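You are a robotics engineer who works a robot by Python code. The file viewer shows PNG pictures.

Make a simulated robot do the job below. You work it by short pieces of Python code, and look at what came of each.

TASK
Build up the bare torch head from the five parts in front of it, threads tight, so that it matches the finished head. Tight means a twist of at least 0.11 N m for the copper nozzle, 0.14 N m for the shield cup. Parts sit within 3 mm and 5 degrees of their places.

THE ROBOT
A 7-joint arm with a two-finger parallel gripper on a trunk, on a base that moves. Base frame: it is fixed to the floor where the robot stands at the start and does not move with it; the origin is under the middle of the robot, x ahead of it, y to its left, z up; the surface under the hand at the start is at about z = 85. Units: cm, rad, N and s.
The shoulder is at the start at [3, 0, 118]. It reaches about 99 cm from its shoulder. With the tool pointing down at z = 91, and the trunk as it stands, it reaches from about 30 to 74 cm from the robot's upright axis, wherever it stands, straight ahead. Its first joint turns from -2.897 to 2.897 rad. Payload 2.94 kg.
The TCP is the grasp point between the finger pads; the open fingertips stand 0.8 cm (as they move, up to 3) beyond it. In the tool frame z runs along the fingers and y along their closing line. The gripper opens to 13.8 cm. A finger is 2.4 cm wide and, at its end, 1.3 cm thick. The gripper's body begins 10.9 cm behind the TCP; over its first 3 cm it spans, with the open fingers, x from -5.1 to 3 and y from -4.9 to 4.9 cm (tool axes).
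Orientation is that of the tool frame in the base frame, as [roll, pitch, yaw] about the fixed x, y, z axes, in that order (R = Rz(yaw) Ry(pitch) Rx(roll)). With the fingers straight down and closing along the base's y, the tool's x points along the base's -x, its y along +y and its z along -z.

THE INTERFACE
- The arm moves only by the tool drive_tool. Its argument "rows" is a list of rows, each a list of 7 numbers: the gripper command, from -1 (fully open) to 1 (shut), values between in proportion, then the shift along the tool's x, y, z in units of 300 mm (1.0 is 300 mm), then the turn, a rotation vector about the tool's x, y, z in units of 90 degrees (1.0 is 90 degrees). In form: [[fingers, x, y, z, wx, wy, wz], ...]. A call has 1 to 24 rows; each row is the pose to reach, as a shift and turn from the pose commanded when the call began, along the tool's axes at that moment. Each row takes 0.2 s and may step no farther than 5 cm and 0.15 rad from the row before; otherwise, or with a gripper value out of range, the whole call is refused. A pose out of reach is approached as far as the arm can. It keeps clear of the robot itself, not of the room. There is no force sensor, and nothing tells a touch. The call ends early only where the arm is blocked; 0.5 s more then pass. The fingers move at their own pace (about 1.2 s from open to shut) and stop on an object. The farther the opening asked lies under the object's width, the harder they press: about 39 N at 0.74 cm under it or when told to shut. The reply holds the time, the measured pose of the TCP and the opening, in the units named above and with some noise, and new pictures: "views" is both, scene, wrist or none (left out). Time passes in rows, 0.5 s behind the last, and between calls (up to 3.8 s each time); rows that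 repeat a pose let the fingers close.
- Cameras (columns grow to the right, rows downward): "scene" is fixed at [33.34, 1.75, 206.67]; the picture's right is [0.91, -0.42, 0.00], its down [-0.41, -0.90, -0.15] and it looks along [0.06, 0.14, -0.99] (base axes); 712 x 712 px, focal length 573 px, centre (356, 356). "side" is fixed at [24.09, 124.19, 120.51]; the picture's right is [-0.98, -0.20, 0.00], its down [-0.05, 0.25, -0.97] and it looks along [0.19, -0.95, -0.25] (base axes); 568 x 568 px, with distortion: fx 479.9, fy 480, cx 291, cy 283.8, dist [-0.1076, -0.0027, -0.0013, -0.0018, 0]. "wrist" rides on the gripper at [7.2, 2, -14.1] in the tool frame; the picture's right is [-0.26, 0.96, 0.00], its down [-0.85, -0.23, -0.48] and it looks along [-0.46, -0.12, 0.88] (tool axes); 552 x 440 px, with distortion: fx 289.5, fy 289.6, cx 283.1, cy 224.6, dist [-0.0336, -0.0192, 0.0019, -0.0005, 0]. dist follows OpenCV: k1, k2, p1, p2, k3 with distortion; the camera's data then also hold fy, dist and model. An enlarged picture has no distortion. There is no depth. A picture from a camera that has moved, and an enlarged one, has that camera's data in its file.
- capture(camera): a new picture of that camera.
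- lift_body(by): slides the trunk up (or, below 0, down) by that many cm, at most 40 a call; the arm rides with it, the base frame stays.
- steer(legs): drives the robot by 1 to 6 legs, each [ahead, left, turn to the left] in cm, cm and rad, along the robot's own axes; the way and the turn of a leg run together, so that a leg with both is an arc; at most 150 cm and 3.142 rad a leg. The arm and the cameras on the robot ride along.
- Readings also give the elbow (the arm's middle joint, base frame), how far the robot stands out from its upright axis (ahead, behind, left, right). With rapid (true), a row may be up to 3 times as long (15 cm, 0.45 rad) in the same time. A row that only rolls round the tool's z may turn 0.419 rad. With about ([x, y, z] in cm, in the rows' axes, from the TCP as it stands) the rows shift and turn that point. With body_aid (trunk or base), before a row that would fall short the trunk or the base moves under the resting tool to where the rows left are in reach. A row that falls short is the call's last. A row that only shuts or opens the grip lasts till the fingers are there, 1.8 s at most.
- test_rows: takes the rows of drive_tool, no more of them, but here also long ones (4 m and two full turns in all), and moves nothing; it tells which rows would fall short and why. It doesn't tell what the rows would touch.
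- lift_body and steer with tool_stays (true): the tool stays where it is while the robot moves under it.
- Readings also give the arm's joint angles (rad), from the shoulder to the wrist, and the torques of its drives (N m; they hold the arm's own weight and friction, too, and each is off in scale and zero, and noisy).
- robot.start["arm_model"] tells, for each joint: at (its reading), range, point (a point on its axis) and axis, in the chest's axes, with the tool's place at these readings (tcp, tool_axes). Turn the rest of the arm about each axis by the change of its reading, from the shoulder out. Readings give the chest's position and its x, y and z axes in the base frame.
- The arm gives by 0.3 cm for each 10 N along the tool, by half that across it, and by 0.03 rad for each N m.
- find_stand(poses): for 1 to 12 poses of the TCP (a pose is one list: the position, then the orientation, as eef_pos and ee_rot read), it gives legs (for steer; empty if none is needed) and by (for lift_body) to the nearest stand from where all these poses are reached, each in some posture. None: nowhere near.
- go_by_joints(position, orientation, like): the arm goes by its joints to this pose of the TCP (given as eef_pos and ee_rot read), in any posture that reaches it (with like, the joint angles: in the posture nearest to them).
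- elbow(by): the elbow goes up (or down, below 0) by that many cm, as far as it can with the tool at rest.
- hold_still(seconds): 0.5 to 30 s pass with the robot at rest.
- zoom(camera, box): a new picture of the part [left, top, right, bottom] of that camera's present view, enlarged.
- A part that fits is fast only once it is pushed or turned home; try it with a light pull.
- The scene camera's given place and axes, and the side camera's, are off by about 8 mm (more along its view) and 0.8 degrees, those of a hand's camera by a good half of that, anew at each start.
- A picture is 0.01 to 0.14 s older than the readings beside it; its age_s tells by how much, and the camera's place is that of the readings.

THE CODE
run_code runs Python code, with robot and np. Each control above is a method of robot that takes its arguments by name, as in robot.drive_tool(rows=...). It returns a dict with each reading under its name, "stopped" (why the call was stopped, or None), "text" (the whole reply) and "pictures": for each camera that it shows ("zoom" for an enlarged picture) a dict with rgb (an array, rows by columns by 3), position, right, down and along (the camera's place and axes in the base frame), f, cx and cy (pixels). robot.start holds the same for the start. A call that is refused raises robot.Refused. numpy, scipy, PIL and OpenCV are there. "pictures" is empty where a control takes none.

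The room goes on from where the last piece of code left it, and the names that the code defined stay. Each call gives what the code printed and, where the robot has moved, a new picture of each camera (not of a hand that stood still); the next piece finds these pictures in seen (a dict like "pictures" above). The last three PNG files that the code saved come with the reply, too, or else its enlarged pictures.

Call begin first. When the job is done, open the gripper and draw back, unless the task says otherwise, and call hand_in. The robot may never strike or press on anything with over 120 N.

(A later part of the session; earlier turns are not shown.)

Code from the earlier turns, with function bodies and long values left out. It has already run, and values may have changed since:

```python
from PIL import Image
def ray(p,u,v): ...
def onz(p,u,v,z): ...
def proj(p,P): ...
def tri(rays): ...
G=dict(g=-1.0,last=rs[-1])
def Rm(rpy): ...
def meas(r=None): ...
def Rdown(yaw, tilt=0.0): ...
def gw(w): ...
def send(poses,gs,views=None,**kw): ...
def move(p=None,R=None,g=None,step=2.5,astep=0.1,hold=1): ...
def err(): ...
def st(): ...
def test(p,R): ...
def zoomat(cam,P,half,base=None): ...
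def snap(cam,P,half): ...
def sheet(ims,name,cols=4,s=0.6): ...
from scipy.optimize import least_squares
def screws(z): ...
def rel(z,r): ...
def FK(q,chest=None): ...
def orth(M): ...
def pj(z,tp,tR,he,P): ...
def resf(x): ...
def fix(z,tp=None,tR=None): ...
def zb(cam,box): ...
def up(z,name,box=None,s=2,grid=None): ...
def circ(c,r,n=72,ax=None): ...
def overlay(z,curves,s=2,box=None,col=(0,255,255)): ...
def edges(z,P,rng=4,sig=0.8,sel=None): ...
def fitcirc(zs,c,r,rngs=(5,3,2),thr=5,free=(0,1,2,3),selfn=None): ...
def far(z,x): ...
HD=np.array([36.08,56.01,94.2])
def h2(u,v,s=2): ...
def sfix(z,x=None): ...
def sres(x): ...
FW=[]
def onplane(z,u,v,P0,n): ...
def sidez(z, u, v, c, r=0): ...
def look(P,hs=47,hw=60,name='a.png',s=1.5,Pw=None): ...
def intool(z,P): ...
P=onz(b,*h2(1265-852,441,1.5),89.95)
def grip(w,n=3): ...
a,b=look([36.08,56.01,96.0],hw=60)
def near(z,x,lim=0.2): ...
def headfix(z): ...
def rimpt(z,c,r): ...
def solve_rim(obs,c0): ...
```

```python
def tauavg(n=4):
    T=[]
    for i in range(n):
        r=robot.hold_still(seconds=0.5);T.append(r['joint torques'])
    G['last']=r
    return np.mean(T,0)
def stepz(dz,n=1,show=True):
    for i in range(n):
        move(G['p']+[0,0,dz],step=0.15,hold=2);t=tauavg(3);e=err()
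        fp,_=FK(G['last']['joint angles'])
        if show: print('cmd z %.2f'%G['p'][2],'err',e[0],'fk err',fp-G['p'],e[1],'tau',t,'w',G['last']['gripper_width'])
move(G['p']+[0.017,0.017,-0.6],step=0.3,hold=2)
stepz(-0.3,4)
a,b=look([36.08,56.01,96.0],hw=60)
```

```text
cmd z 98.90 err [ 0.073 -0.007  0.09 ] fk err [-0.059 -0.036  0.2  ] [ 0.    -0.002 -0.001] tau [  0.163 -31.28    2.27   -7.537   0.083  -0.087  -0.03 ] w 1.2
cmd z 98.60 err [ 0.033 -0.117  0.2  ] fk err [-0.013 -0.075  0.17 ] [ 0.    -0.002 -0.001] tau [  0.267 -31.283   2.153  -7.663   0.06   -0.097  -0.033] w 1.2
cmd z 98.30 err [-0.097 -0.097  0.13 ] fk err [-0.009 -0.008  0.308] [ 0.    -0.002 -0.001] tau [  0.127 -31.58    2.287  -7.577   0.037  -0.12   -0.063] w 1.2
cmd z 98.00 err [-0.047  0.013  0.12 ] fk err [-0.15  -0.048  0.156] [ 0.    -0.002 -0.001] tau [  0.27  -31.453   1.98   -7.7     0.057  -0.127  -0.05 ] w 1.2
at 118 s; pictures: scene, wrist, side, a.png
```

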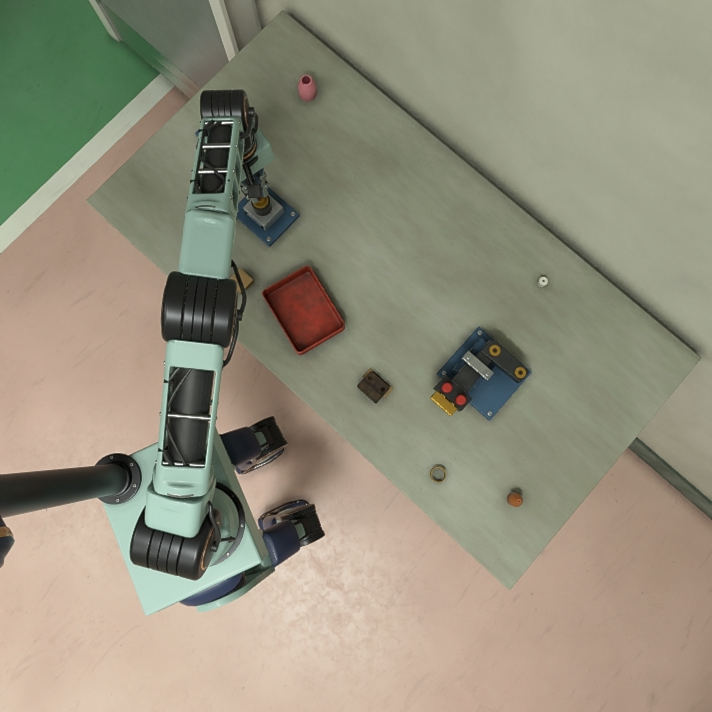

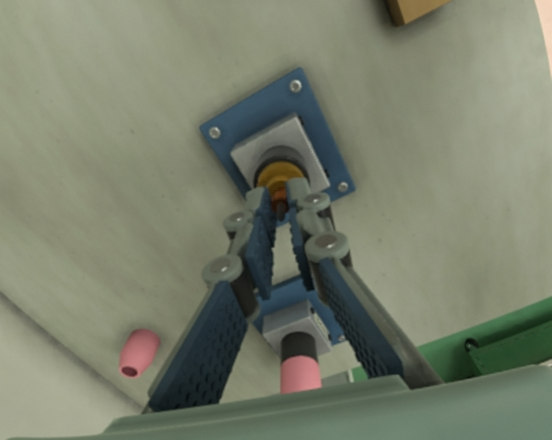

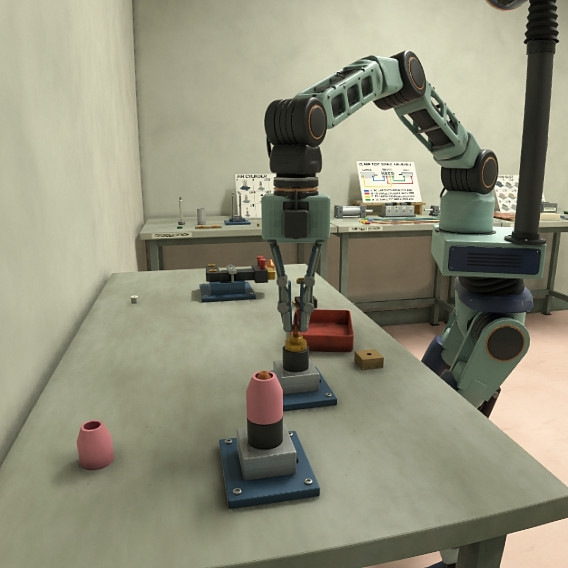

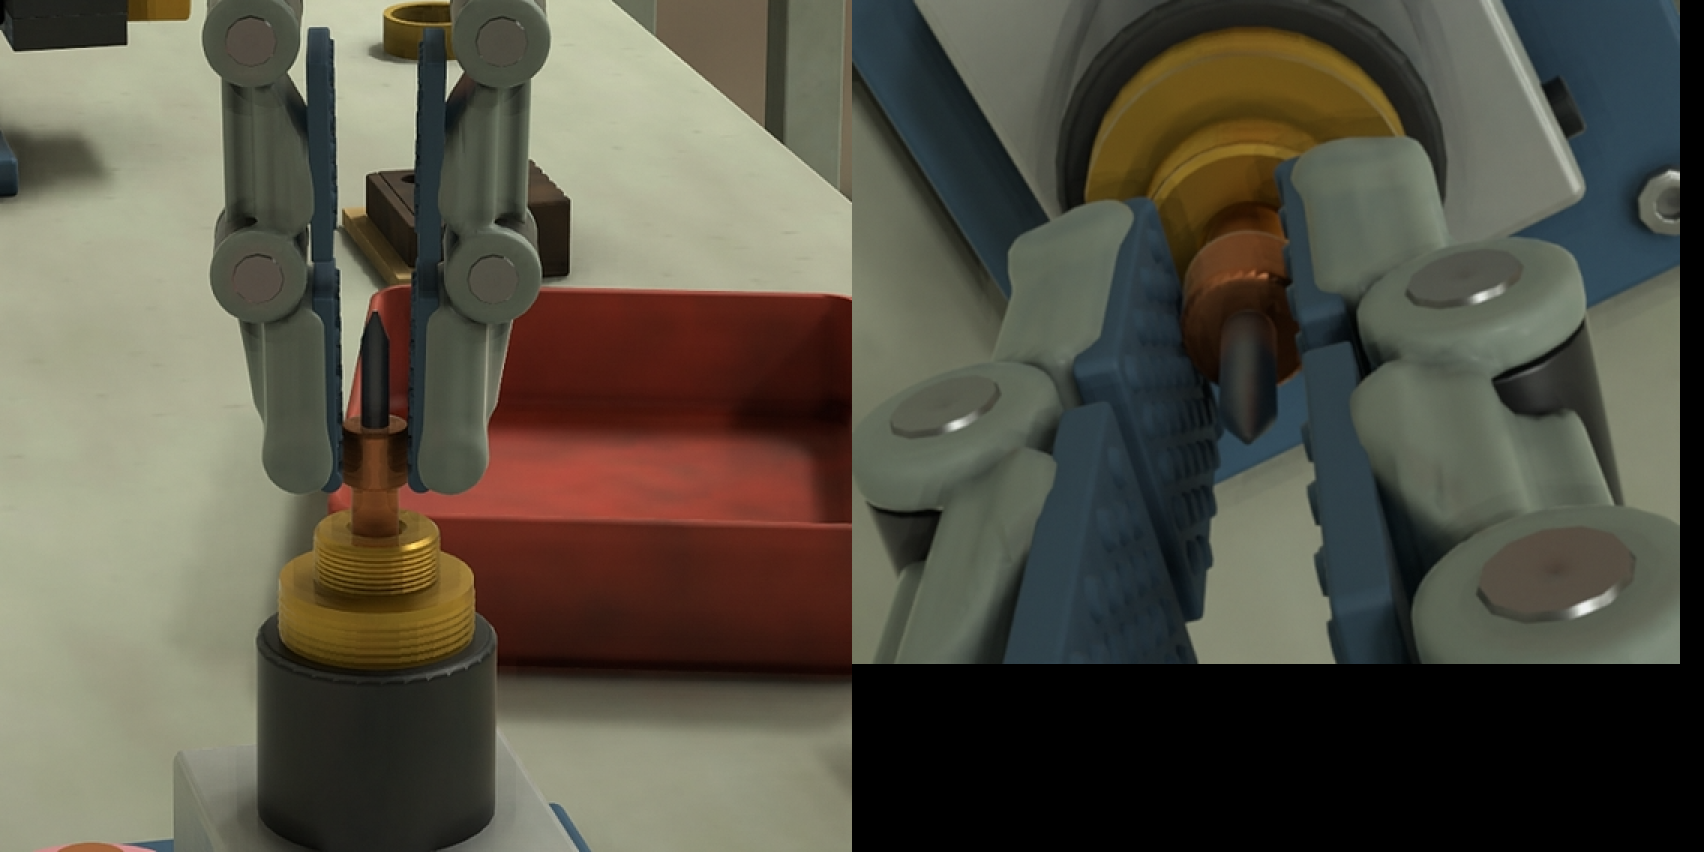

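```python
move(G['p']+[-0.015,0,0],hold=1)
stepz(-0.25,3);stepz(-0.12,3)
a,b=look([36.08,56.01,96.0],hw=60)
```

```text
cmd z 97.75 err [-0.022  0.063  0.17 ] fk err [-0.059 -0.043  0.197] [ 0.    -0.002 -0.001] tau [  0.353 -31.563   2.13   -7.637   0.047  -0.143  -0.04 ] w 1.2
cmd z 97.50 err [-0.032 -0.017  0.29 ] fk err [-0.065 -0.012  0.35 ] [ 0.    -0.002 -0.001] tau [  0.203 -31.423   2.023  -7.643   0.06   -0.107  -0.06 ] w 1.2
cmd z 97.25 err [-0.022 -0.047  0.18 ] fk err [-0.067 -0.027  0.278] [ 0.    -0.002 -0.001] tau [  0.217 -31.603   2.313  -7.563   0.067  -0.08   -0.087] w 1.2
cmd z 97.13 err [0.028 0.063 0.19 ] fk err [-0.051  0.042  0.269] [ 0.    -0.002 -0.001] tau [  0.263 -31.447   2.277  -7.567   0.053  -0.1    -0.023] w 1.2
cmd z 97.01 err [0.018 0.033 0.32 ] fk err [-0.029 -0.097  0.333] [ 0.    -0.002 -0.001] tau [  0.16  -29.383   2.113  -6.95    0.057  -0.277  -0.05 ] w 1.2
cmd z 96.89 err [0.018 0.033 0.44 ] fk err [ 0.103 -0.013  0.4  ] [-0.001 -0.002 -0.001] tau [  0.237 -27.277   1.777  -6.463   0.04   -0.643  -0.033] w 1.2
at 133 s; pictures: scene, wrist, side, a.png
```

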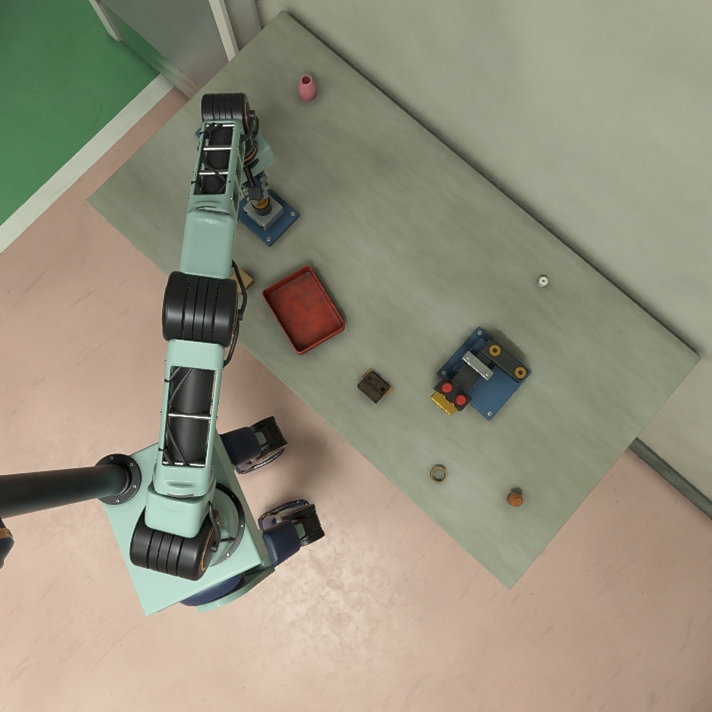

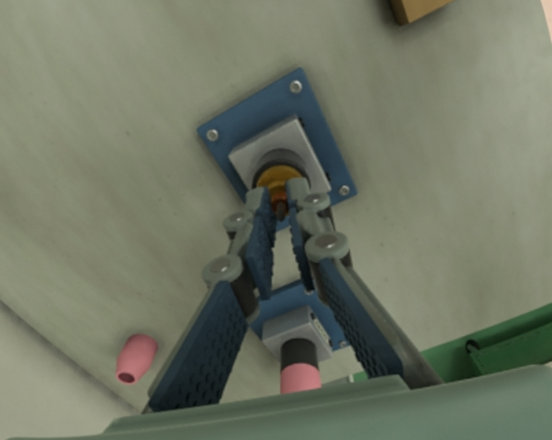

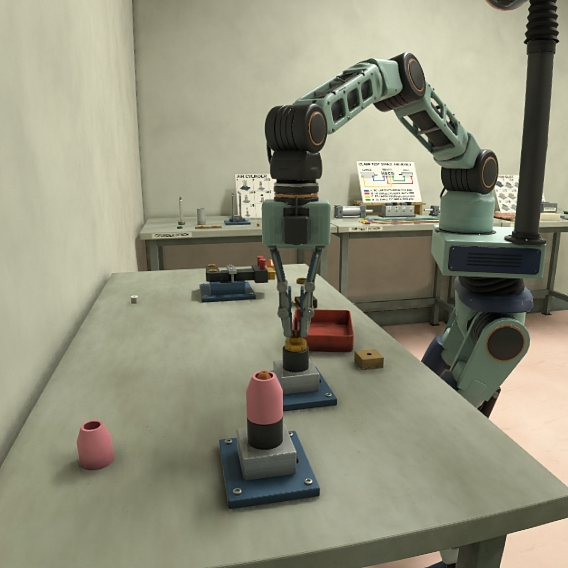

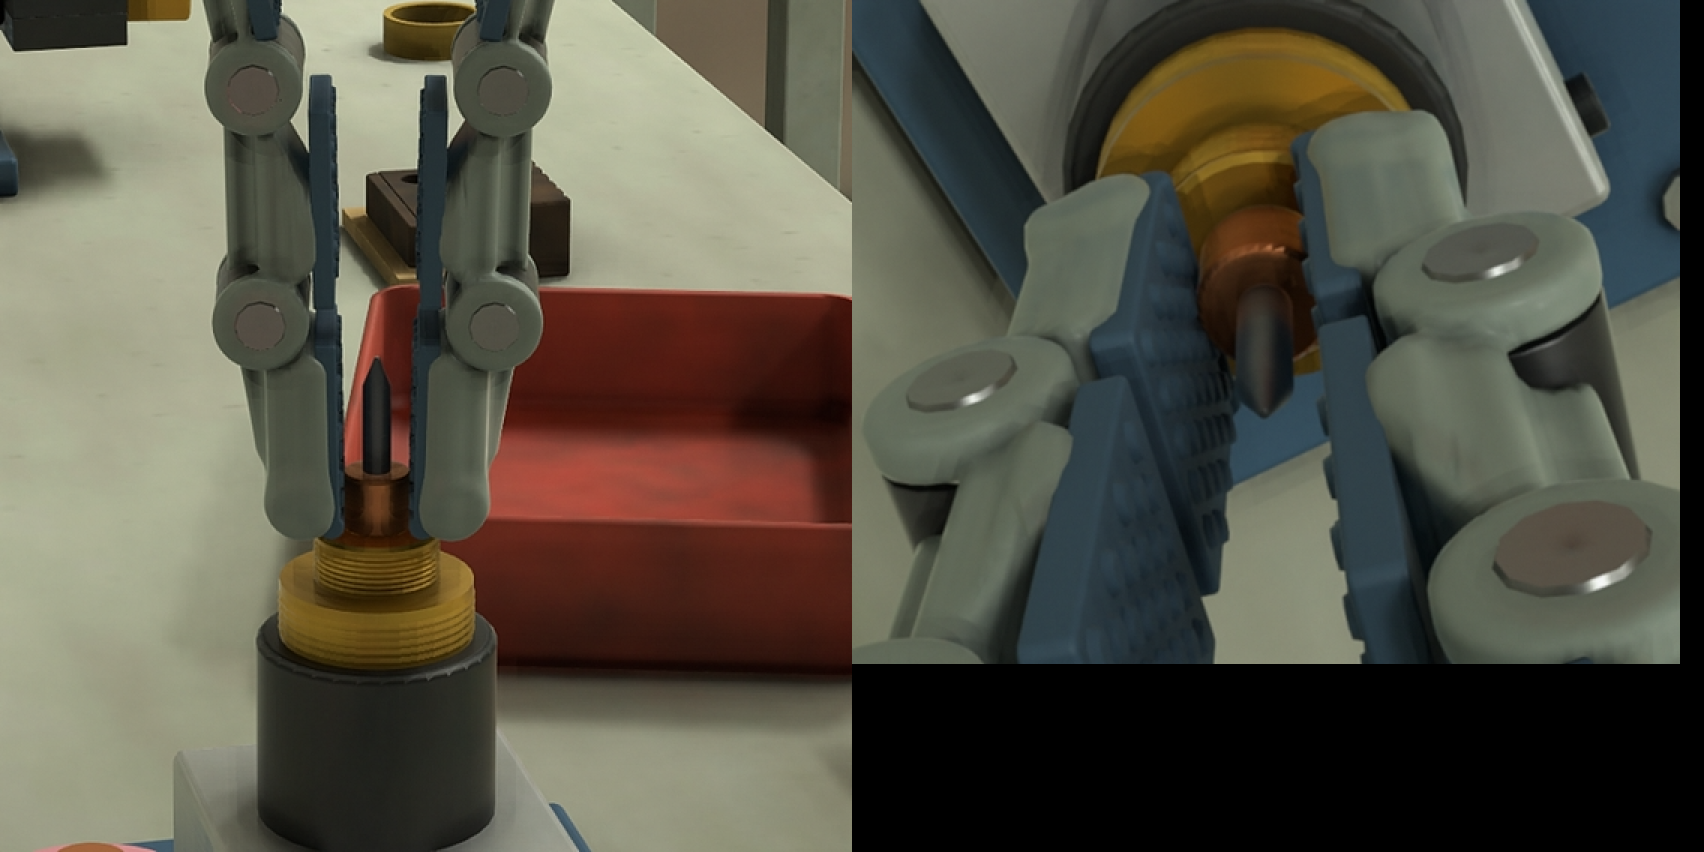

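```python
stepz(-0.12,2)
move([G['p'][0],G['p'][1],97.13],step=0.15,hold=2);print(tauavg())
stepz(0.08,2)
move([G['p'][0],G['p'][1],96.9],step=0.1,hold=2);print(tauavg())
move([G['p'][0],G['p'][1],97.1],step=0.1,hold=2);print(tauavg())
grip(2.4,4);st()
move(G['p']+[0,0,5],step=1,hold=2)
a,b=look([36.08,56.01,96.0],hw=60)
```

```text
cmd z 96.77 err [0.008 0.023 0.56 ] fk err [-0.01   0.099  0.561] [ 0.003 -0.003 -0.001] tau [  0.23  -25.507   1.957  -5.377   0.08   -0.297  -0.063] w 1.2
cmd z 96.65 err [0.008 0.023 0.68 ] fk err [-0.008  0.118  0.696] [ 0.003 -0.003 -0.001] tau [  0.24  -24.133   1.603  -4.863   0.087  -0.35   -0.05 ] w 1.2
[  0.185 -29.255   2.075  -6.447   0.1    -0.002  -0.045]
cmd z 97.21 err [0.018 0.033 0.12 ] fk err [-0.106 -0.     0.028] [ 0.    -0.002 -0.001] tau [  0.213 -31.057   2.167  -7.443   0.09   -0.053  -0.057] w 1.2
cmd z 97.29 err [0.018 0.033 0.04 ] fk err [-0.098  0.016 -0.067] [ 0.    -0.002 -0.001] tau [  0.41  -33.55    2.177  -8.623   0.077  -0.213  -0.04 ] w 1.2
[  0.247 -27.672   1.94   -6.475   0.057  -0.383  -0.033]
[  0.205 -29.11    2.06   -6.47    0.098  -0.033  -0.043]
t 152.8 pos [36.03, 56.0, 97.26] rot [-3.14, 0.0, -1.393] w 2.34 
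  err [-0.052 -0.067  0.16 ] [ 0.    -0.002 -0.001] 
  q [-0.894, 0.988, 0.302, 1.019, -0.274, 1.168, -0.574] tau [0.24, -31.06, 1.79, -7.6, 0.07, -0.09, -0.06] base [0.2, 0.34, -0.002] trunk [-40.0, 5.4]
at 155 s; pictures: scene, wrist, side, a.png
```

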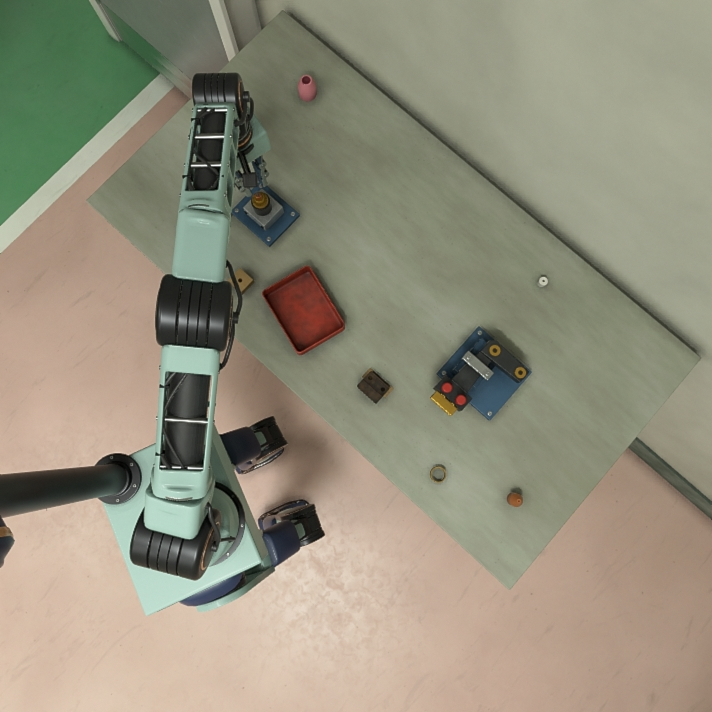

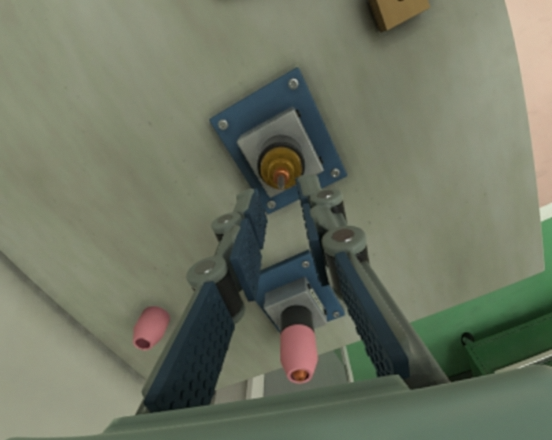

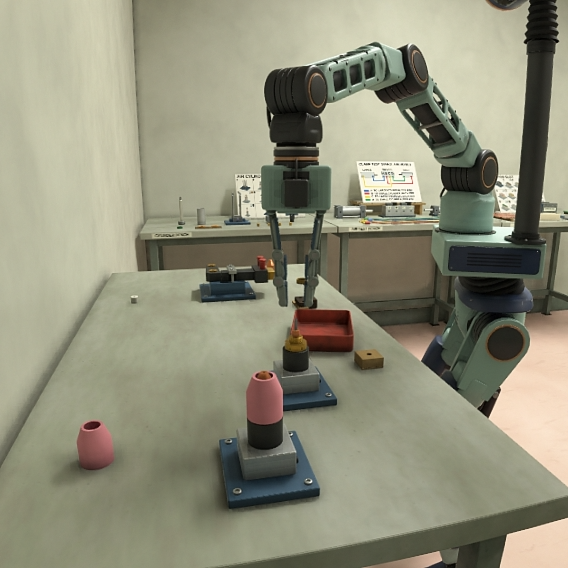

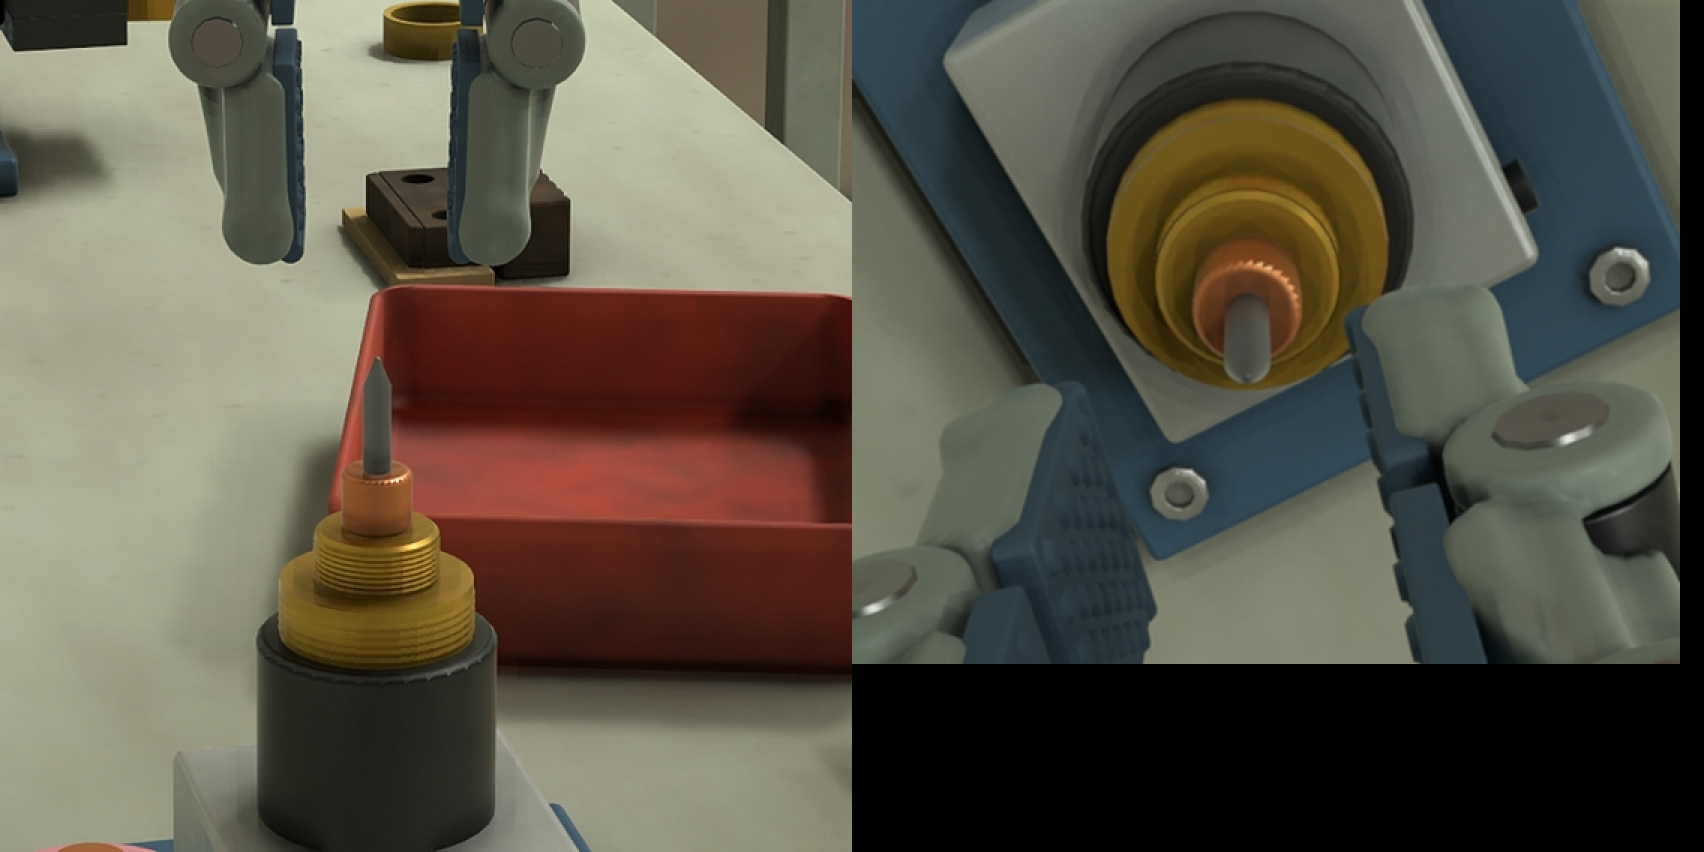

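```python
move([38,50,108],hold=1)
move([55,25,108],Rdown(0.4,0.0),g=gw(4),hold=1)
for t in (0.4,0.5,0.55,0.6,0.7):
    R=Rdown(0.19,t);p=np.array([85.8,16.5,86.0])-2.9*R[:,2]
    print(t,p,test(p,R))
st()
```

```text
0.4 [84.691 16.287 88.671] would fall short: row 1 (row 1: the arm is stretched; short by 2.6 cm and 0.035 rad; no clear posture reaches the last pose from here; it does with the base 10.0 cm ahead and 0.0 to the left; it does with the tool turned by [0.105, -0.506, 0.0] rad about the base axes; with body_aid the robot looks for a place from which the rows are in reach)
0.5 [84.435 16.237 88.545] every row is in reach
0.55 [84.311 16.214 88.472] every row is in reach
0.6 [84.192 16.191 88.393] every row is in reach
0.7 [83.965 16.147 88.218] every row is in reach
t 159.9 pos [54.94, 24.91, 108.06] rot [3.138, -0.002, -2.741] w 3.95 
  err [-0.06 -0.09  0.06] [0.003 0.003 0.001] 
  q [-0.438, 0.627, 0.012, 1.325, -0.003, 1.189, 0.049] tau [0.36, -27.09, 0.76, -7.52, -0.06, -0.1, -0.17] base [0.2, 0.34, -0.002] trunk [-40.0, 5.4]
at 160 s; pictures: scene, wrist, side
```

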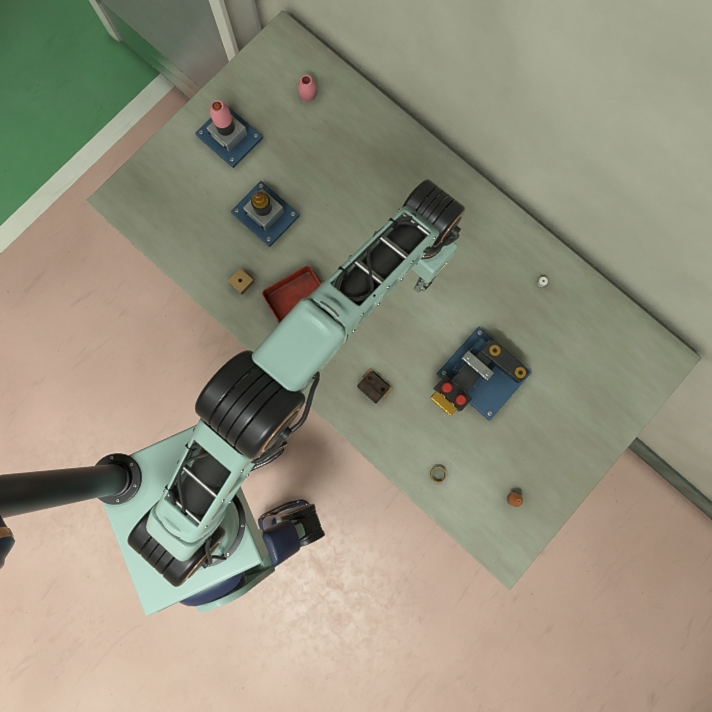

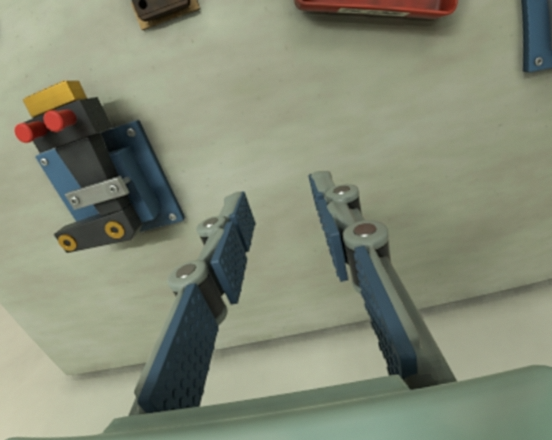

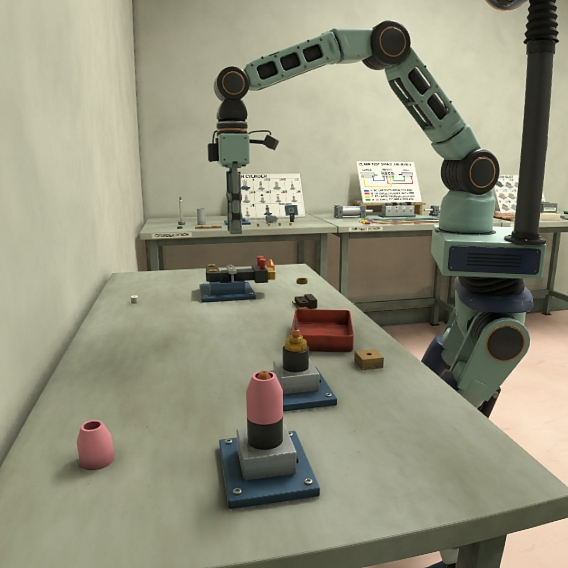

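```python
T=zb('wrist',[300,0,460,60]);Image.fromarray(T['rgb'][::-1,::-1]).save('b.png')
TW=0.6
move([76,17,102],Rdown(0.19,TW),hold=2)
move([81,16,96],hold=3);st()
W1=fix(snap('wrist',[85.8,16.5,86],50))
move([81.5,16.5,94],Rdown(0.6,TW),hold=3);st()
W2=fix(snap('wrist',[85.8,16.5,86],50))
move([81.5,16,94],Rdown(-0.15,TW),hold=3);st()
W3=fix(snap('wrist',[85.8,16.5,86],50))
sheet([W1['rgb'],W2['rgb'],W3['rgb']],'a.png',cols=3,s=1)
```

```text
t 164.2 pos [81.01, 16.02, 96.06] rot [-3.141, 0.598, -2.947] w 3.95 
  err [0.01 0.02 0.06] [-0.001  0.002  0.004] 
  q [-0.216, 1.026, -0.023, 1.093, 0.017, 0.424, 0.003] tau [0.04, -33.33, 0.2, -8.35, 0.07, -0.98, -0.03] base [0.2, 0.34, -0.002] trunk [-40.0, 5.4]
t 166.4 pos [81.54, 16.35, 94.12] rot [-3.142, 0.598, -2.545] w 3.95 
  err [ 0.04 -0.15  0.12] [-0.001  0.002 -0.003] 
  q [0.04, 1.148, 0.354, 0.951, -0.023, 0.545, -0.559] tau [0.27, -33.58, 3.0, -8.02, 0.39, -0.67, -0.08] base [0.2, 0.34, -0.002] trunk [-40.0, 5.4]
t 169.2 pos [81.42, 15.94, 94.2] rot [-3.14, 0.594, 2.991] w 3.95 
  err [-0.08 -0.06  0.2 ] [-0.     0.006 -0.001] 
  q [-0.436, 1.138, -0.344, 0.972, 0.052, 0.524, 0.485] tau [-0.28, -33.55, -1.39, -7.98, -0.18, -0.83, -0.12] base [0.2, 0.34, -0.002] trunk [-40.0, 5.4]
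at 170 s; pictures: scene, wrist, side, b.png, a.png
```

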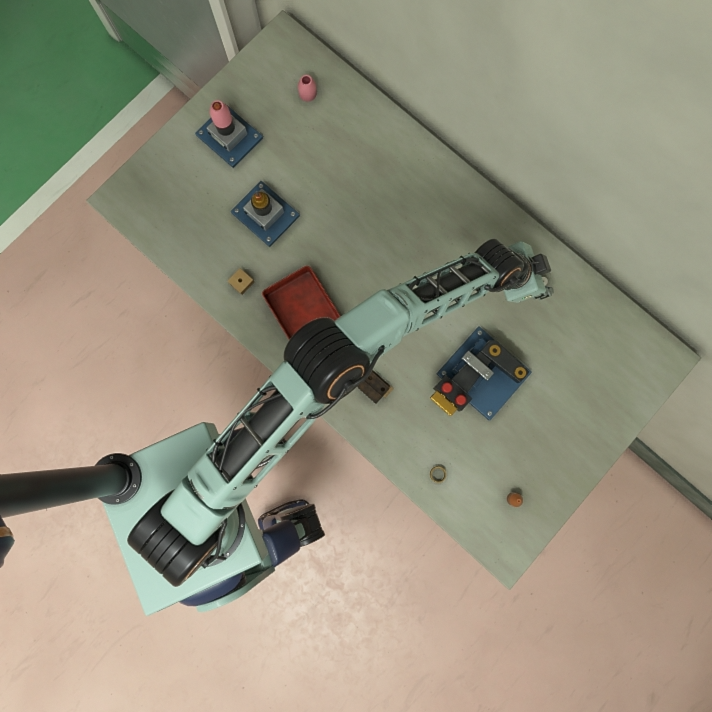

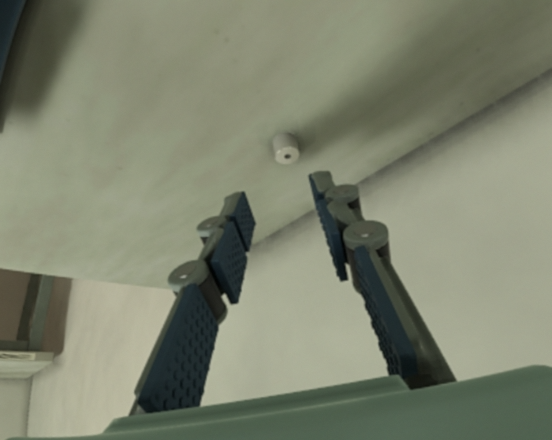

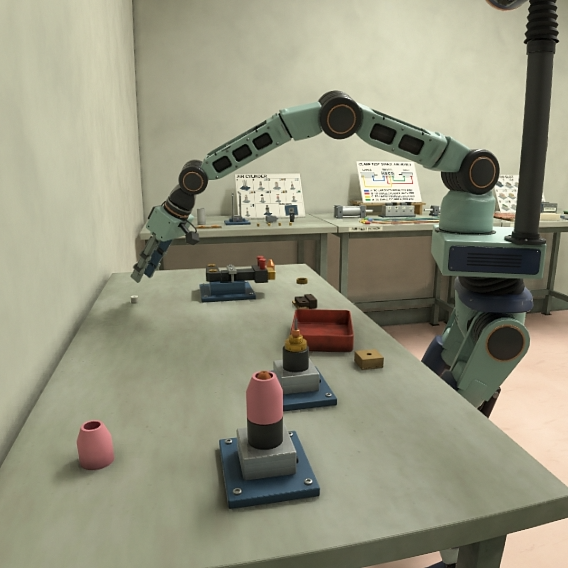

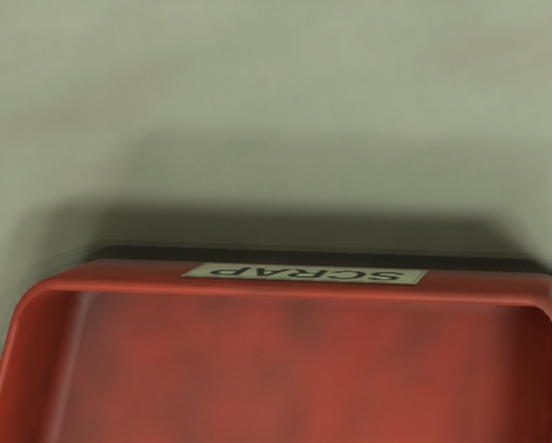

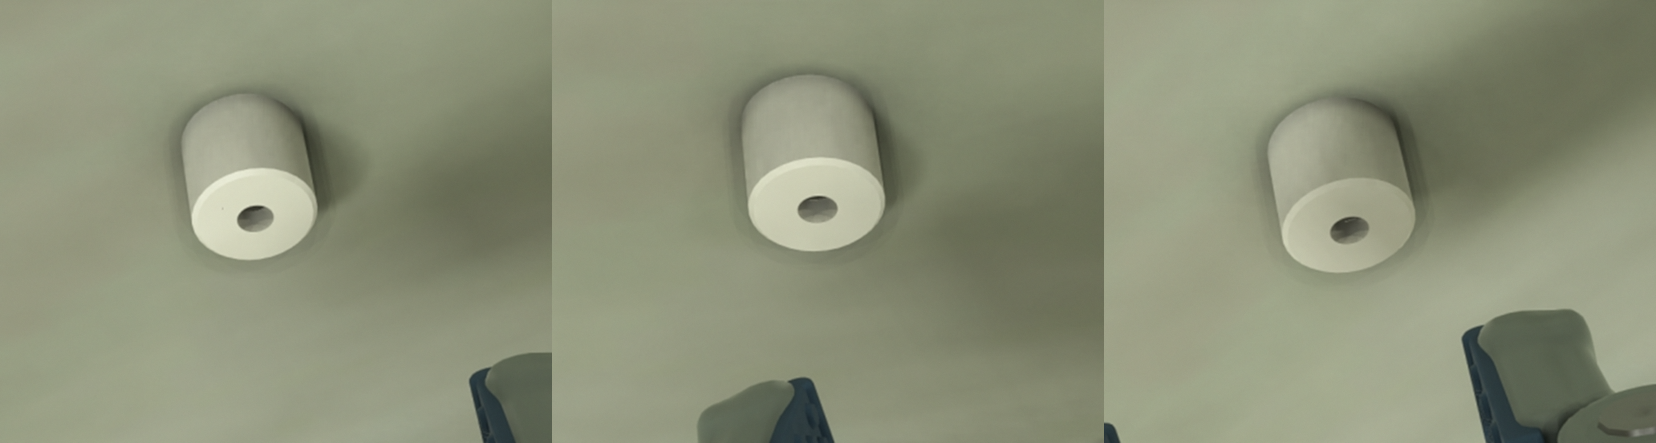

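```python
WT,e=tri([ray(W1,255,218),ray(W2,817-552,209),ray(W3,1349-1104,230)]);print(WT,e)
for z,uv in [(W1,(255,218)),(W2,(265,209)),(W3,(245,230))]:
    P=onz(z,*uv,WT[2])
    h=fitcirc([z],P,0.26,rngs=(4,2),free=(0,1,3))[0]
    o=fitcirc([z],h[:3]-[0,0,.06],0.9,rngs=(6,3,2),free=(0,1,3))[0]
    print(h,o)
for z,uv in [(W1,(245,93)),(W2,(811-552,74)),(W3,(1335-1104,97))]:
    P=onz(z,*uv,WT[2]-1.6);print(sidez(z,*uv,WT,0.9))
```

```text
[85.429 16.212 86.401] [np.float64(0.12570667604894958), np.float64(0.06811349584417424), np.float64(0.06395364611557847)]
[85.395 16.332 86.401  0.279] [85.381 16.33  86.341  0.964]
[85.476 16.161 86.401  0.28 ] [85.464 16.156 86.341  0.963]
[85.43  16.148 86.401  0.281] [85.42  16.151 86.341  0.971]
[84.515 16.46  84.677]
[84.556 15.979 84.737]
[84.577 16.533 84.724]
at 170 s; pictures: none, as the robot has not moved
```

```python
WT=np.mean([onz(z,*uv,86.63) for z,uv in [(W1,(255,218)),(W2,(265,209)),(W3,(245,230))]],0);print(WT)
R=Rdown(0.19,TW);hd=np.array([np.cos(.19),np.sin(.19),0])
C=np.r_[WT[:2],85.87]+0.5*hd
PG=C-2.87*R[:,2]-[0,0,0.13];print(PG)
move(PG+[0,0,5],R,g=gw(3.4),hold=2)
move(PG+[0,0,1.0],step=1,hold=3);st();print(tauavg())
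a,b=look([85.2,16.2,86.2],hs=47,hw=60)
```

```text
[85.183 16.196 86.63 ]
[84.083 15.985 88.109]
t 172.5 pos [84.06, 15.85, 89.25] rot [3.139, 0.604, -2.953] w 3.36 
  err [-0.023 -0.135  0.141] [ 0.003 -0.004  0.   ] 
  q [-0.202, 1.244, -0.019, 0.855, 0.033, 0.438, -0.014] tau [0.23, -35.02, 0.59, -8.58, 0.12, -0.83, -0.08] base [0.2, 0.34, -0.002] trunk [-40.0, 5.4]
[  0.37  -34.602   0.595  -8.623   0.088  -0.85   -0.07 ]
at 176 s; pictures: scene, wrist, side, a.png
```

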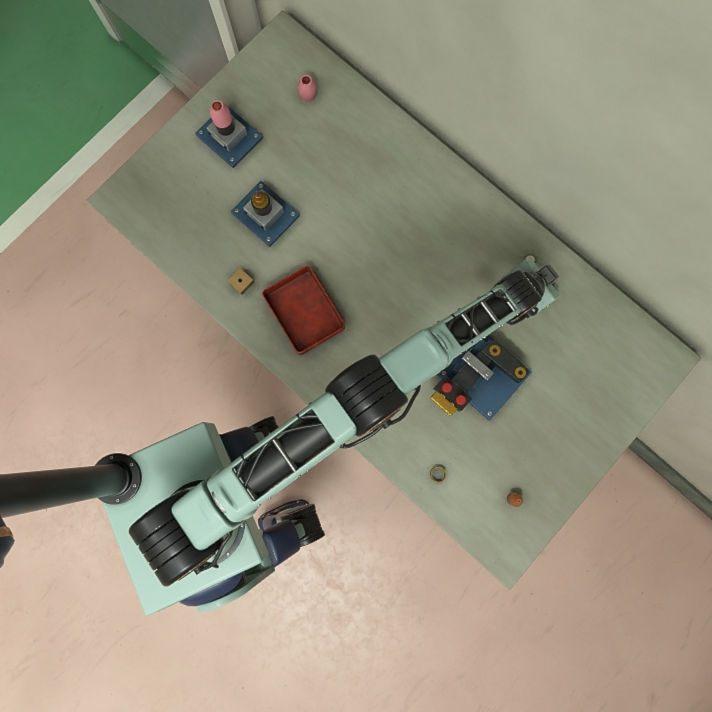

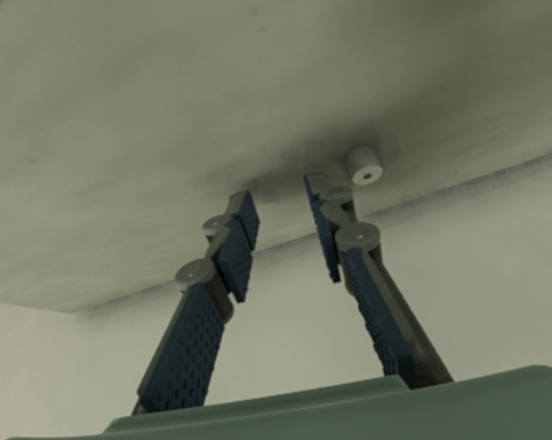

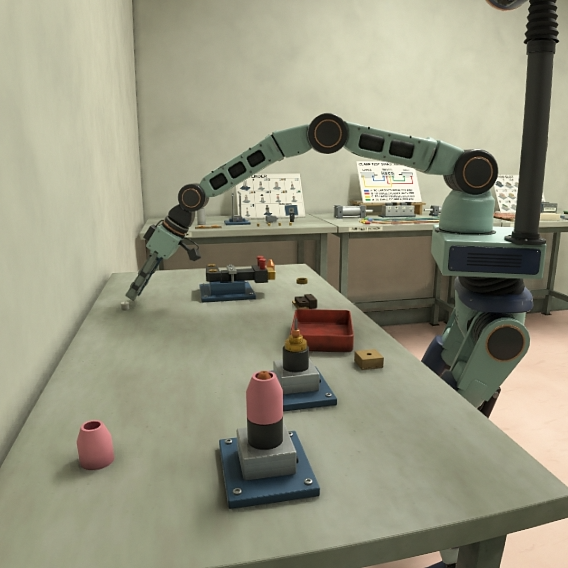

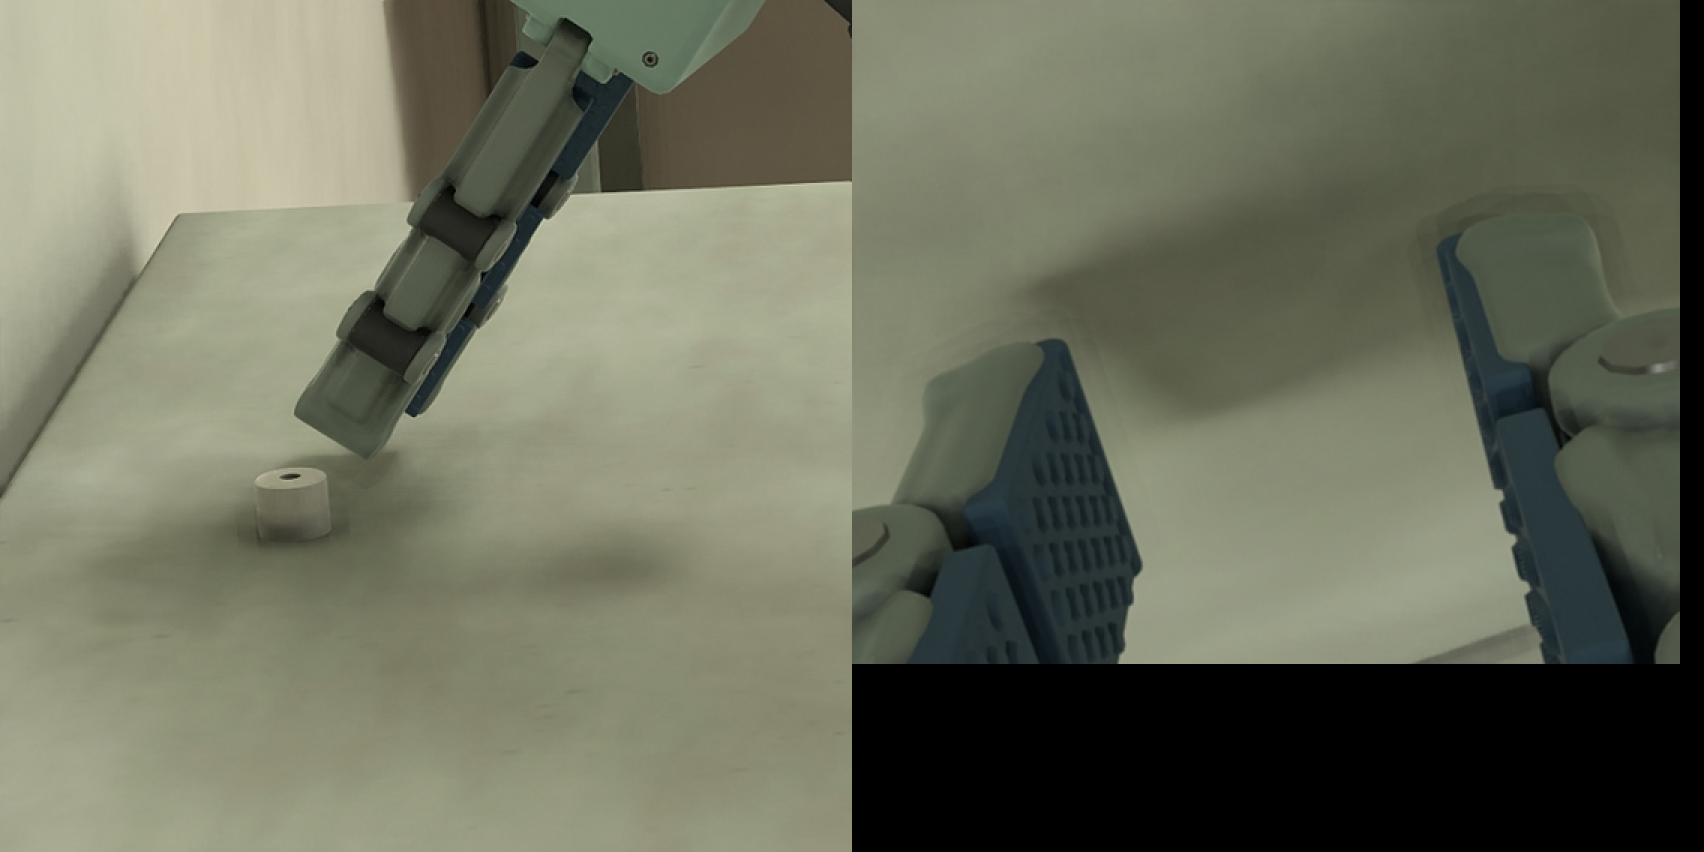

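```python
wv=fix(dict(seen['wrist'],tp=b['tp'],tR=b['tR']))
P=onz(wv,367,176,86.63);print(P,P-WT)
move(G['p']+[0,0,5],step=1,hold=3);st()
W4=fix(snap('wrist',P-[0,0,.8],50));A4=sfix(snap('side',P,47))
sheet([A4['rgb'],W4['rgb']],'a.png',cols=2,s=1.5)
```

```text
[84.688 21.568 86.63 ] [-0.495  5.372  0.   ]
t 177.2 pos [84.06, 15.8, 94.34] rot [3.139, 0.604, -2.953] w 3.36 
  err [-0.023 -0.185  0.231] [ 0.003 -0.004  0.   ] 
  q [-0.202, 1.159, -0.021, 0.876, 0.031, 0.501, -0.014] tau [0.45, -34.0, 0.29, -8.96, 0.06, -0.91, -0.03] base [0.2, 0.34, -0.002] trunk [-40.0, 5.4]
at 178 s; pictures: scene, wrist, side, a.png
```

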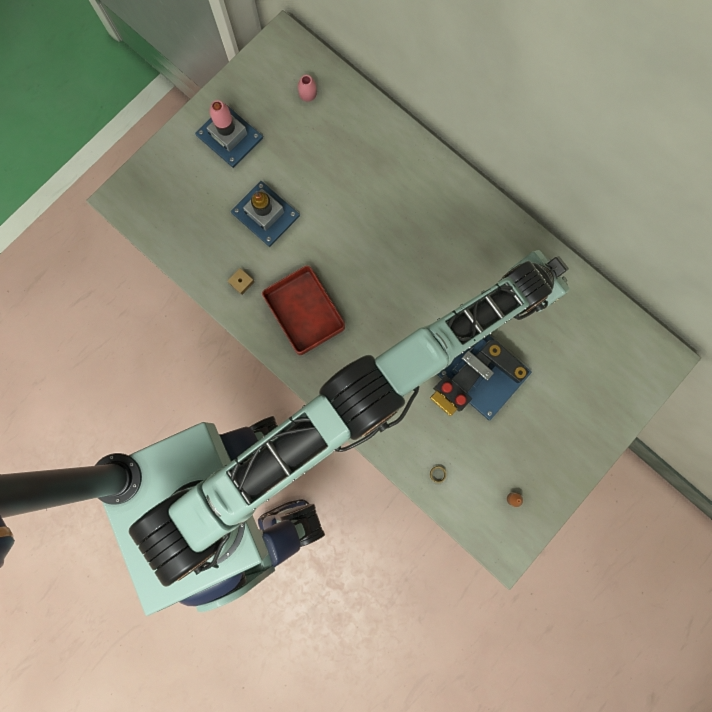

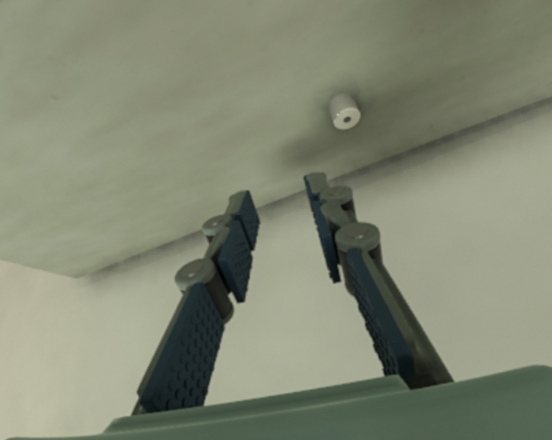

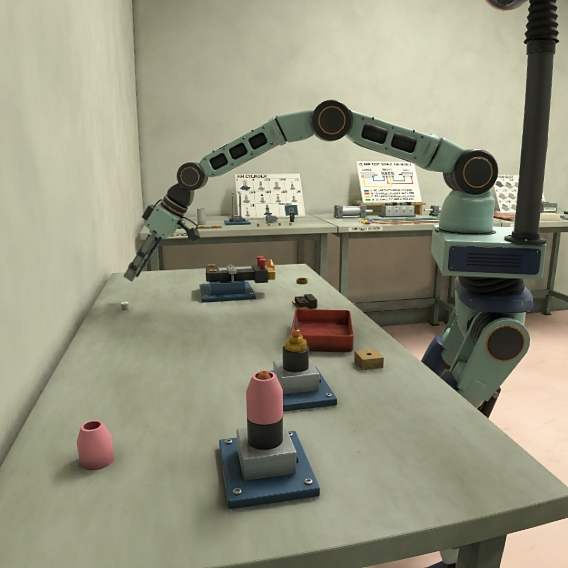

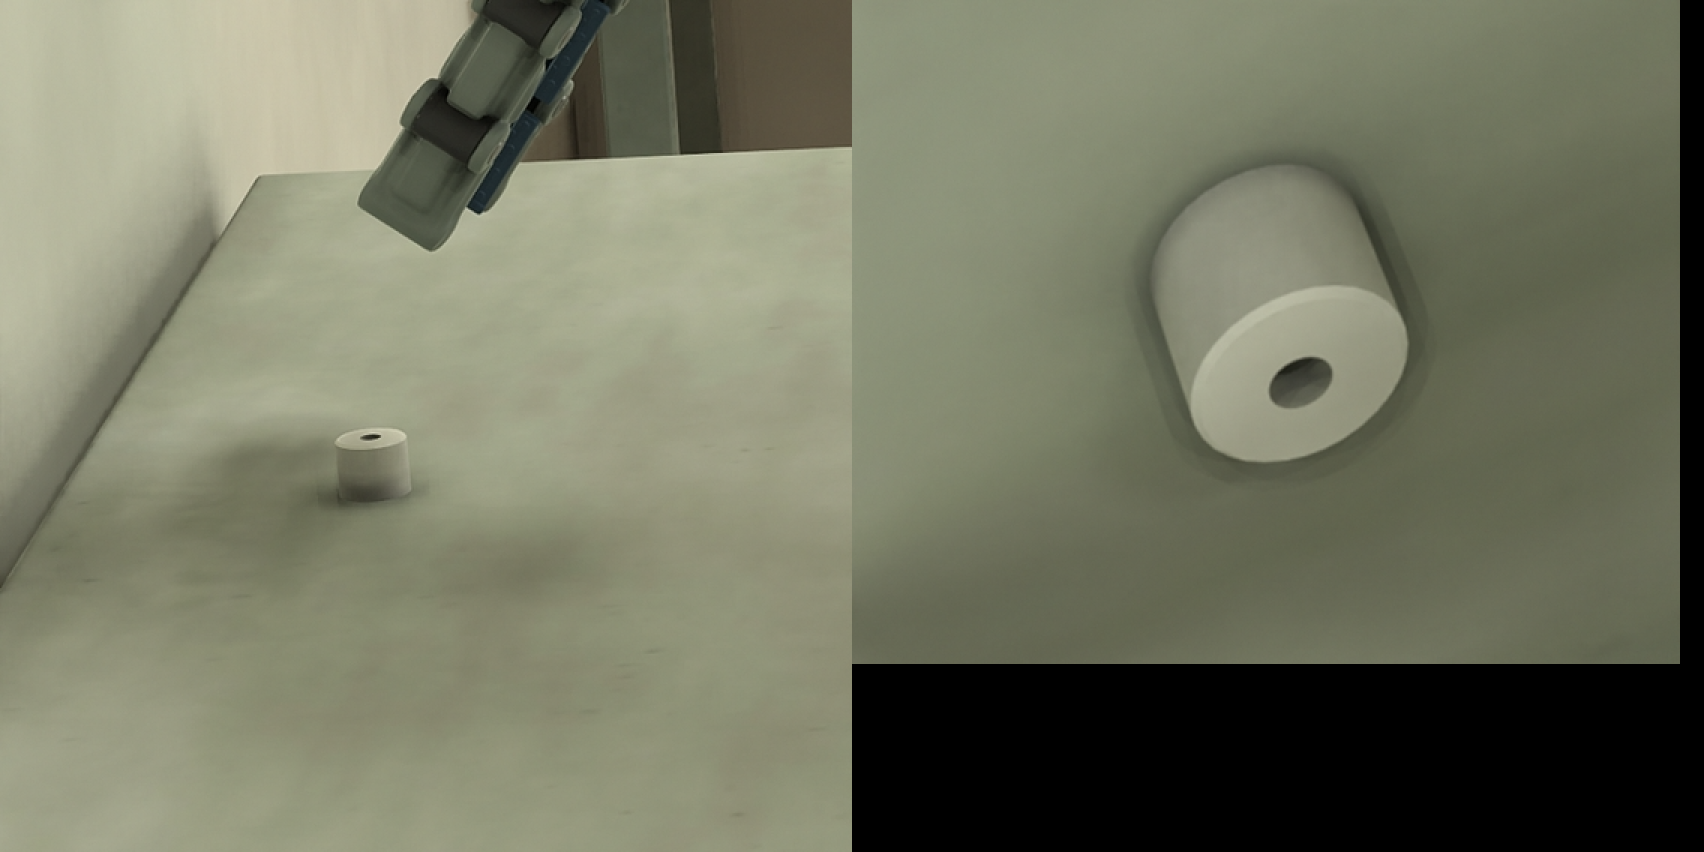

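```python
WT=onz(W4,*h2(1300-852,382,1.5),86.63);print(WT,tri([ray(W4,*h2(1300-852,382,1.5)),ray(wv,367,176)]))
ya=0.25;R=Rdown(ya,TW);hd=np.array([np.cos(ya),np.sin(ya),0])
C=np.r_[WT[:2],85.87]+0.5*hd
PG=C-2.87*R[:,2]-[0,0,0.13];print(PG)
move(PG+[0,0,6],R,g=gw(4.6),step=1,hold=3)
ims=[]
for h in (6,4,2.5):
    move(PG+[0,0,h],step=0.5,hold=3);z=fix(snap('wrist',WT,110));ims.append(overlay(z,[circ(WT,0.28,24)],s=1))
st();sheet(ims,'a.png',cols=3,s=1)
```

```text
[84.774 21.668 86.63 ] (array([85.002, 21.741, 86.402]), [np.float64(0.02892145742318699), np.float64(0.0289214574231818)])
[83.688 21.391 88.109]
t 185.3 pos [83.71, 21.27, 90.68] rot [3.138, 0.605, -2.899] w 4.55 
  err [ 0.022 -0.121  0.071] [ 0.004 -0.004 -0.005] 
  q [-0.269, 1.253, -0.023, 0.791, 0.021, 0.494, 0.009] tau [0.38, -34.45, 0.35, -8.85, 0.05, -0.88, -0.07] base [0.2, 0.34, -0.002] trunk [-40.0, 5.4]
at 185 s; pictures: scene, wrist, side, a.png
```

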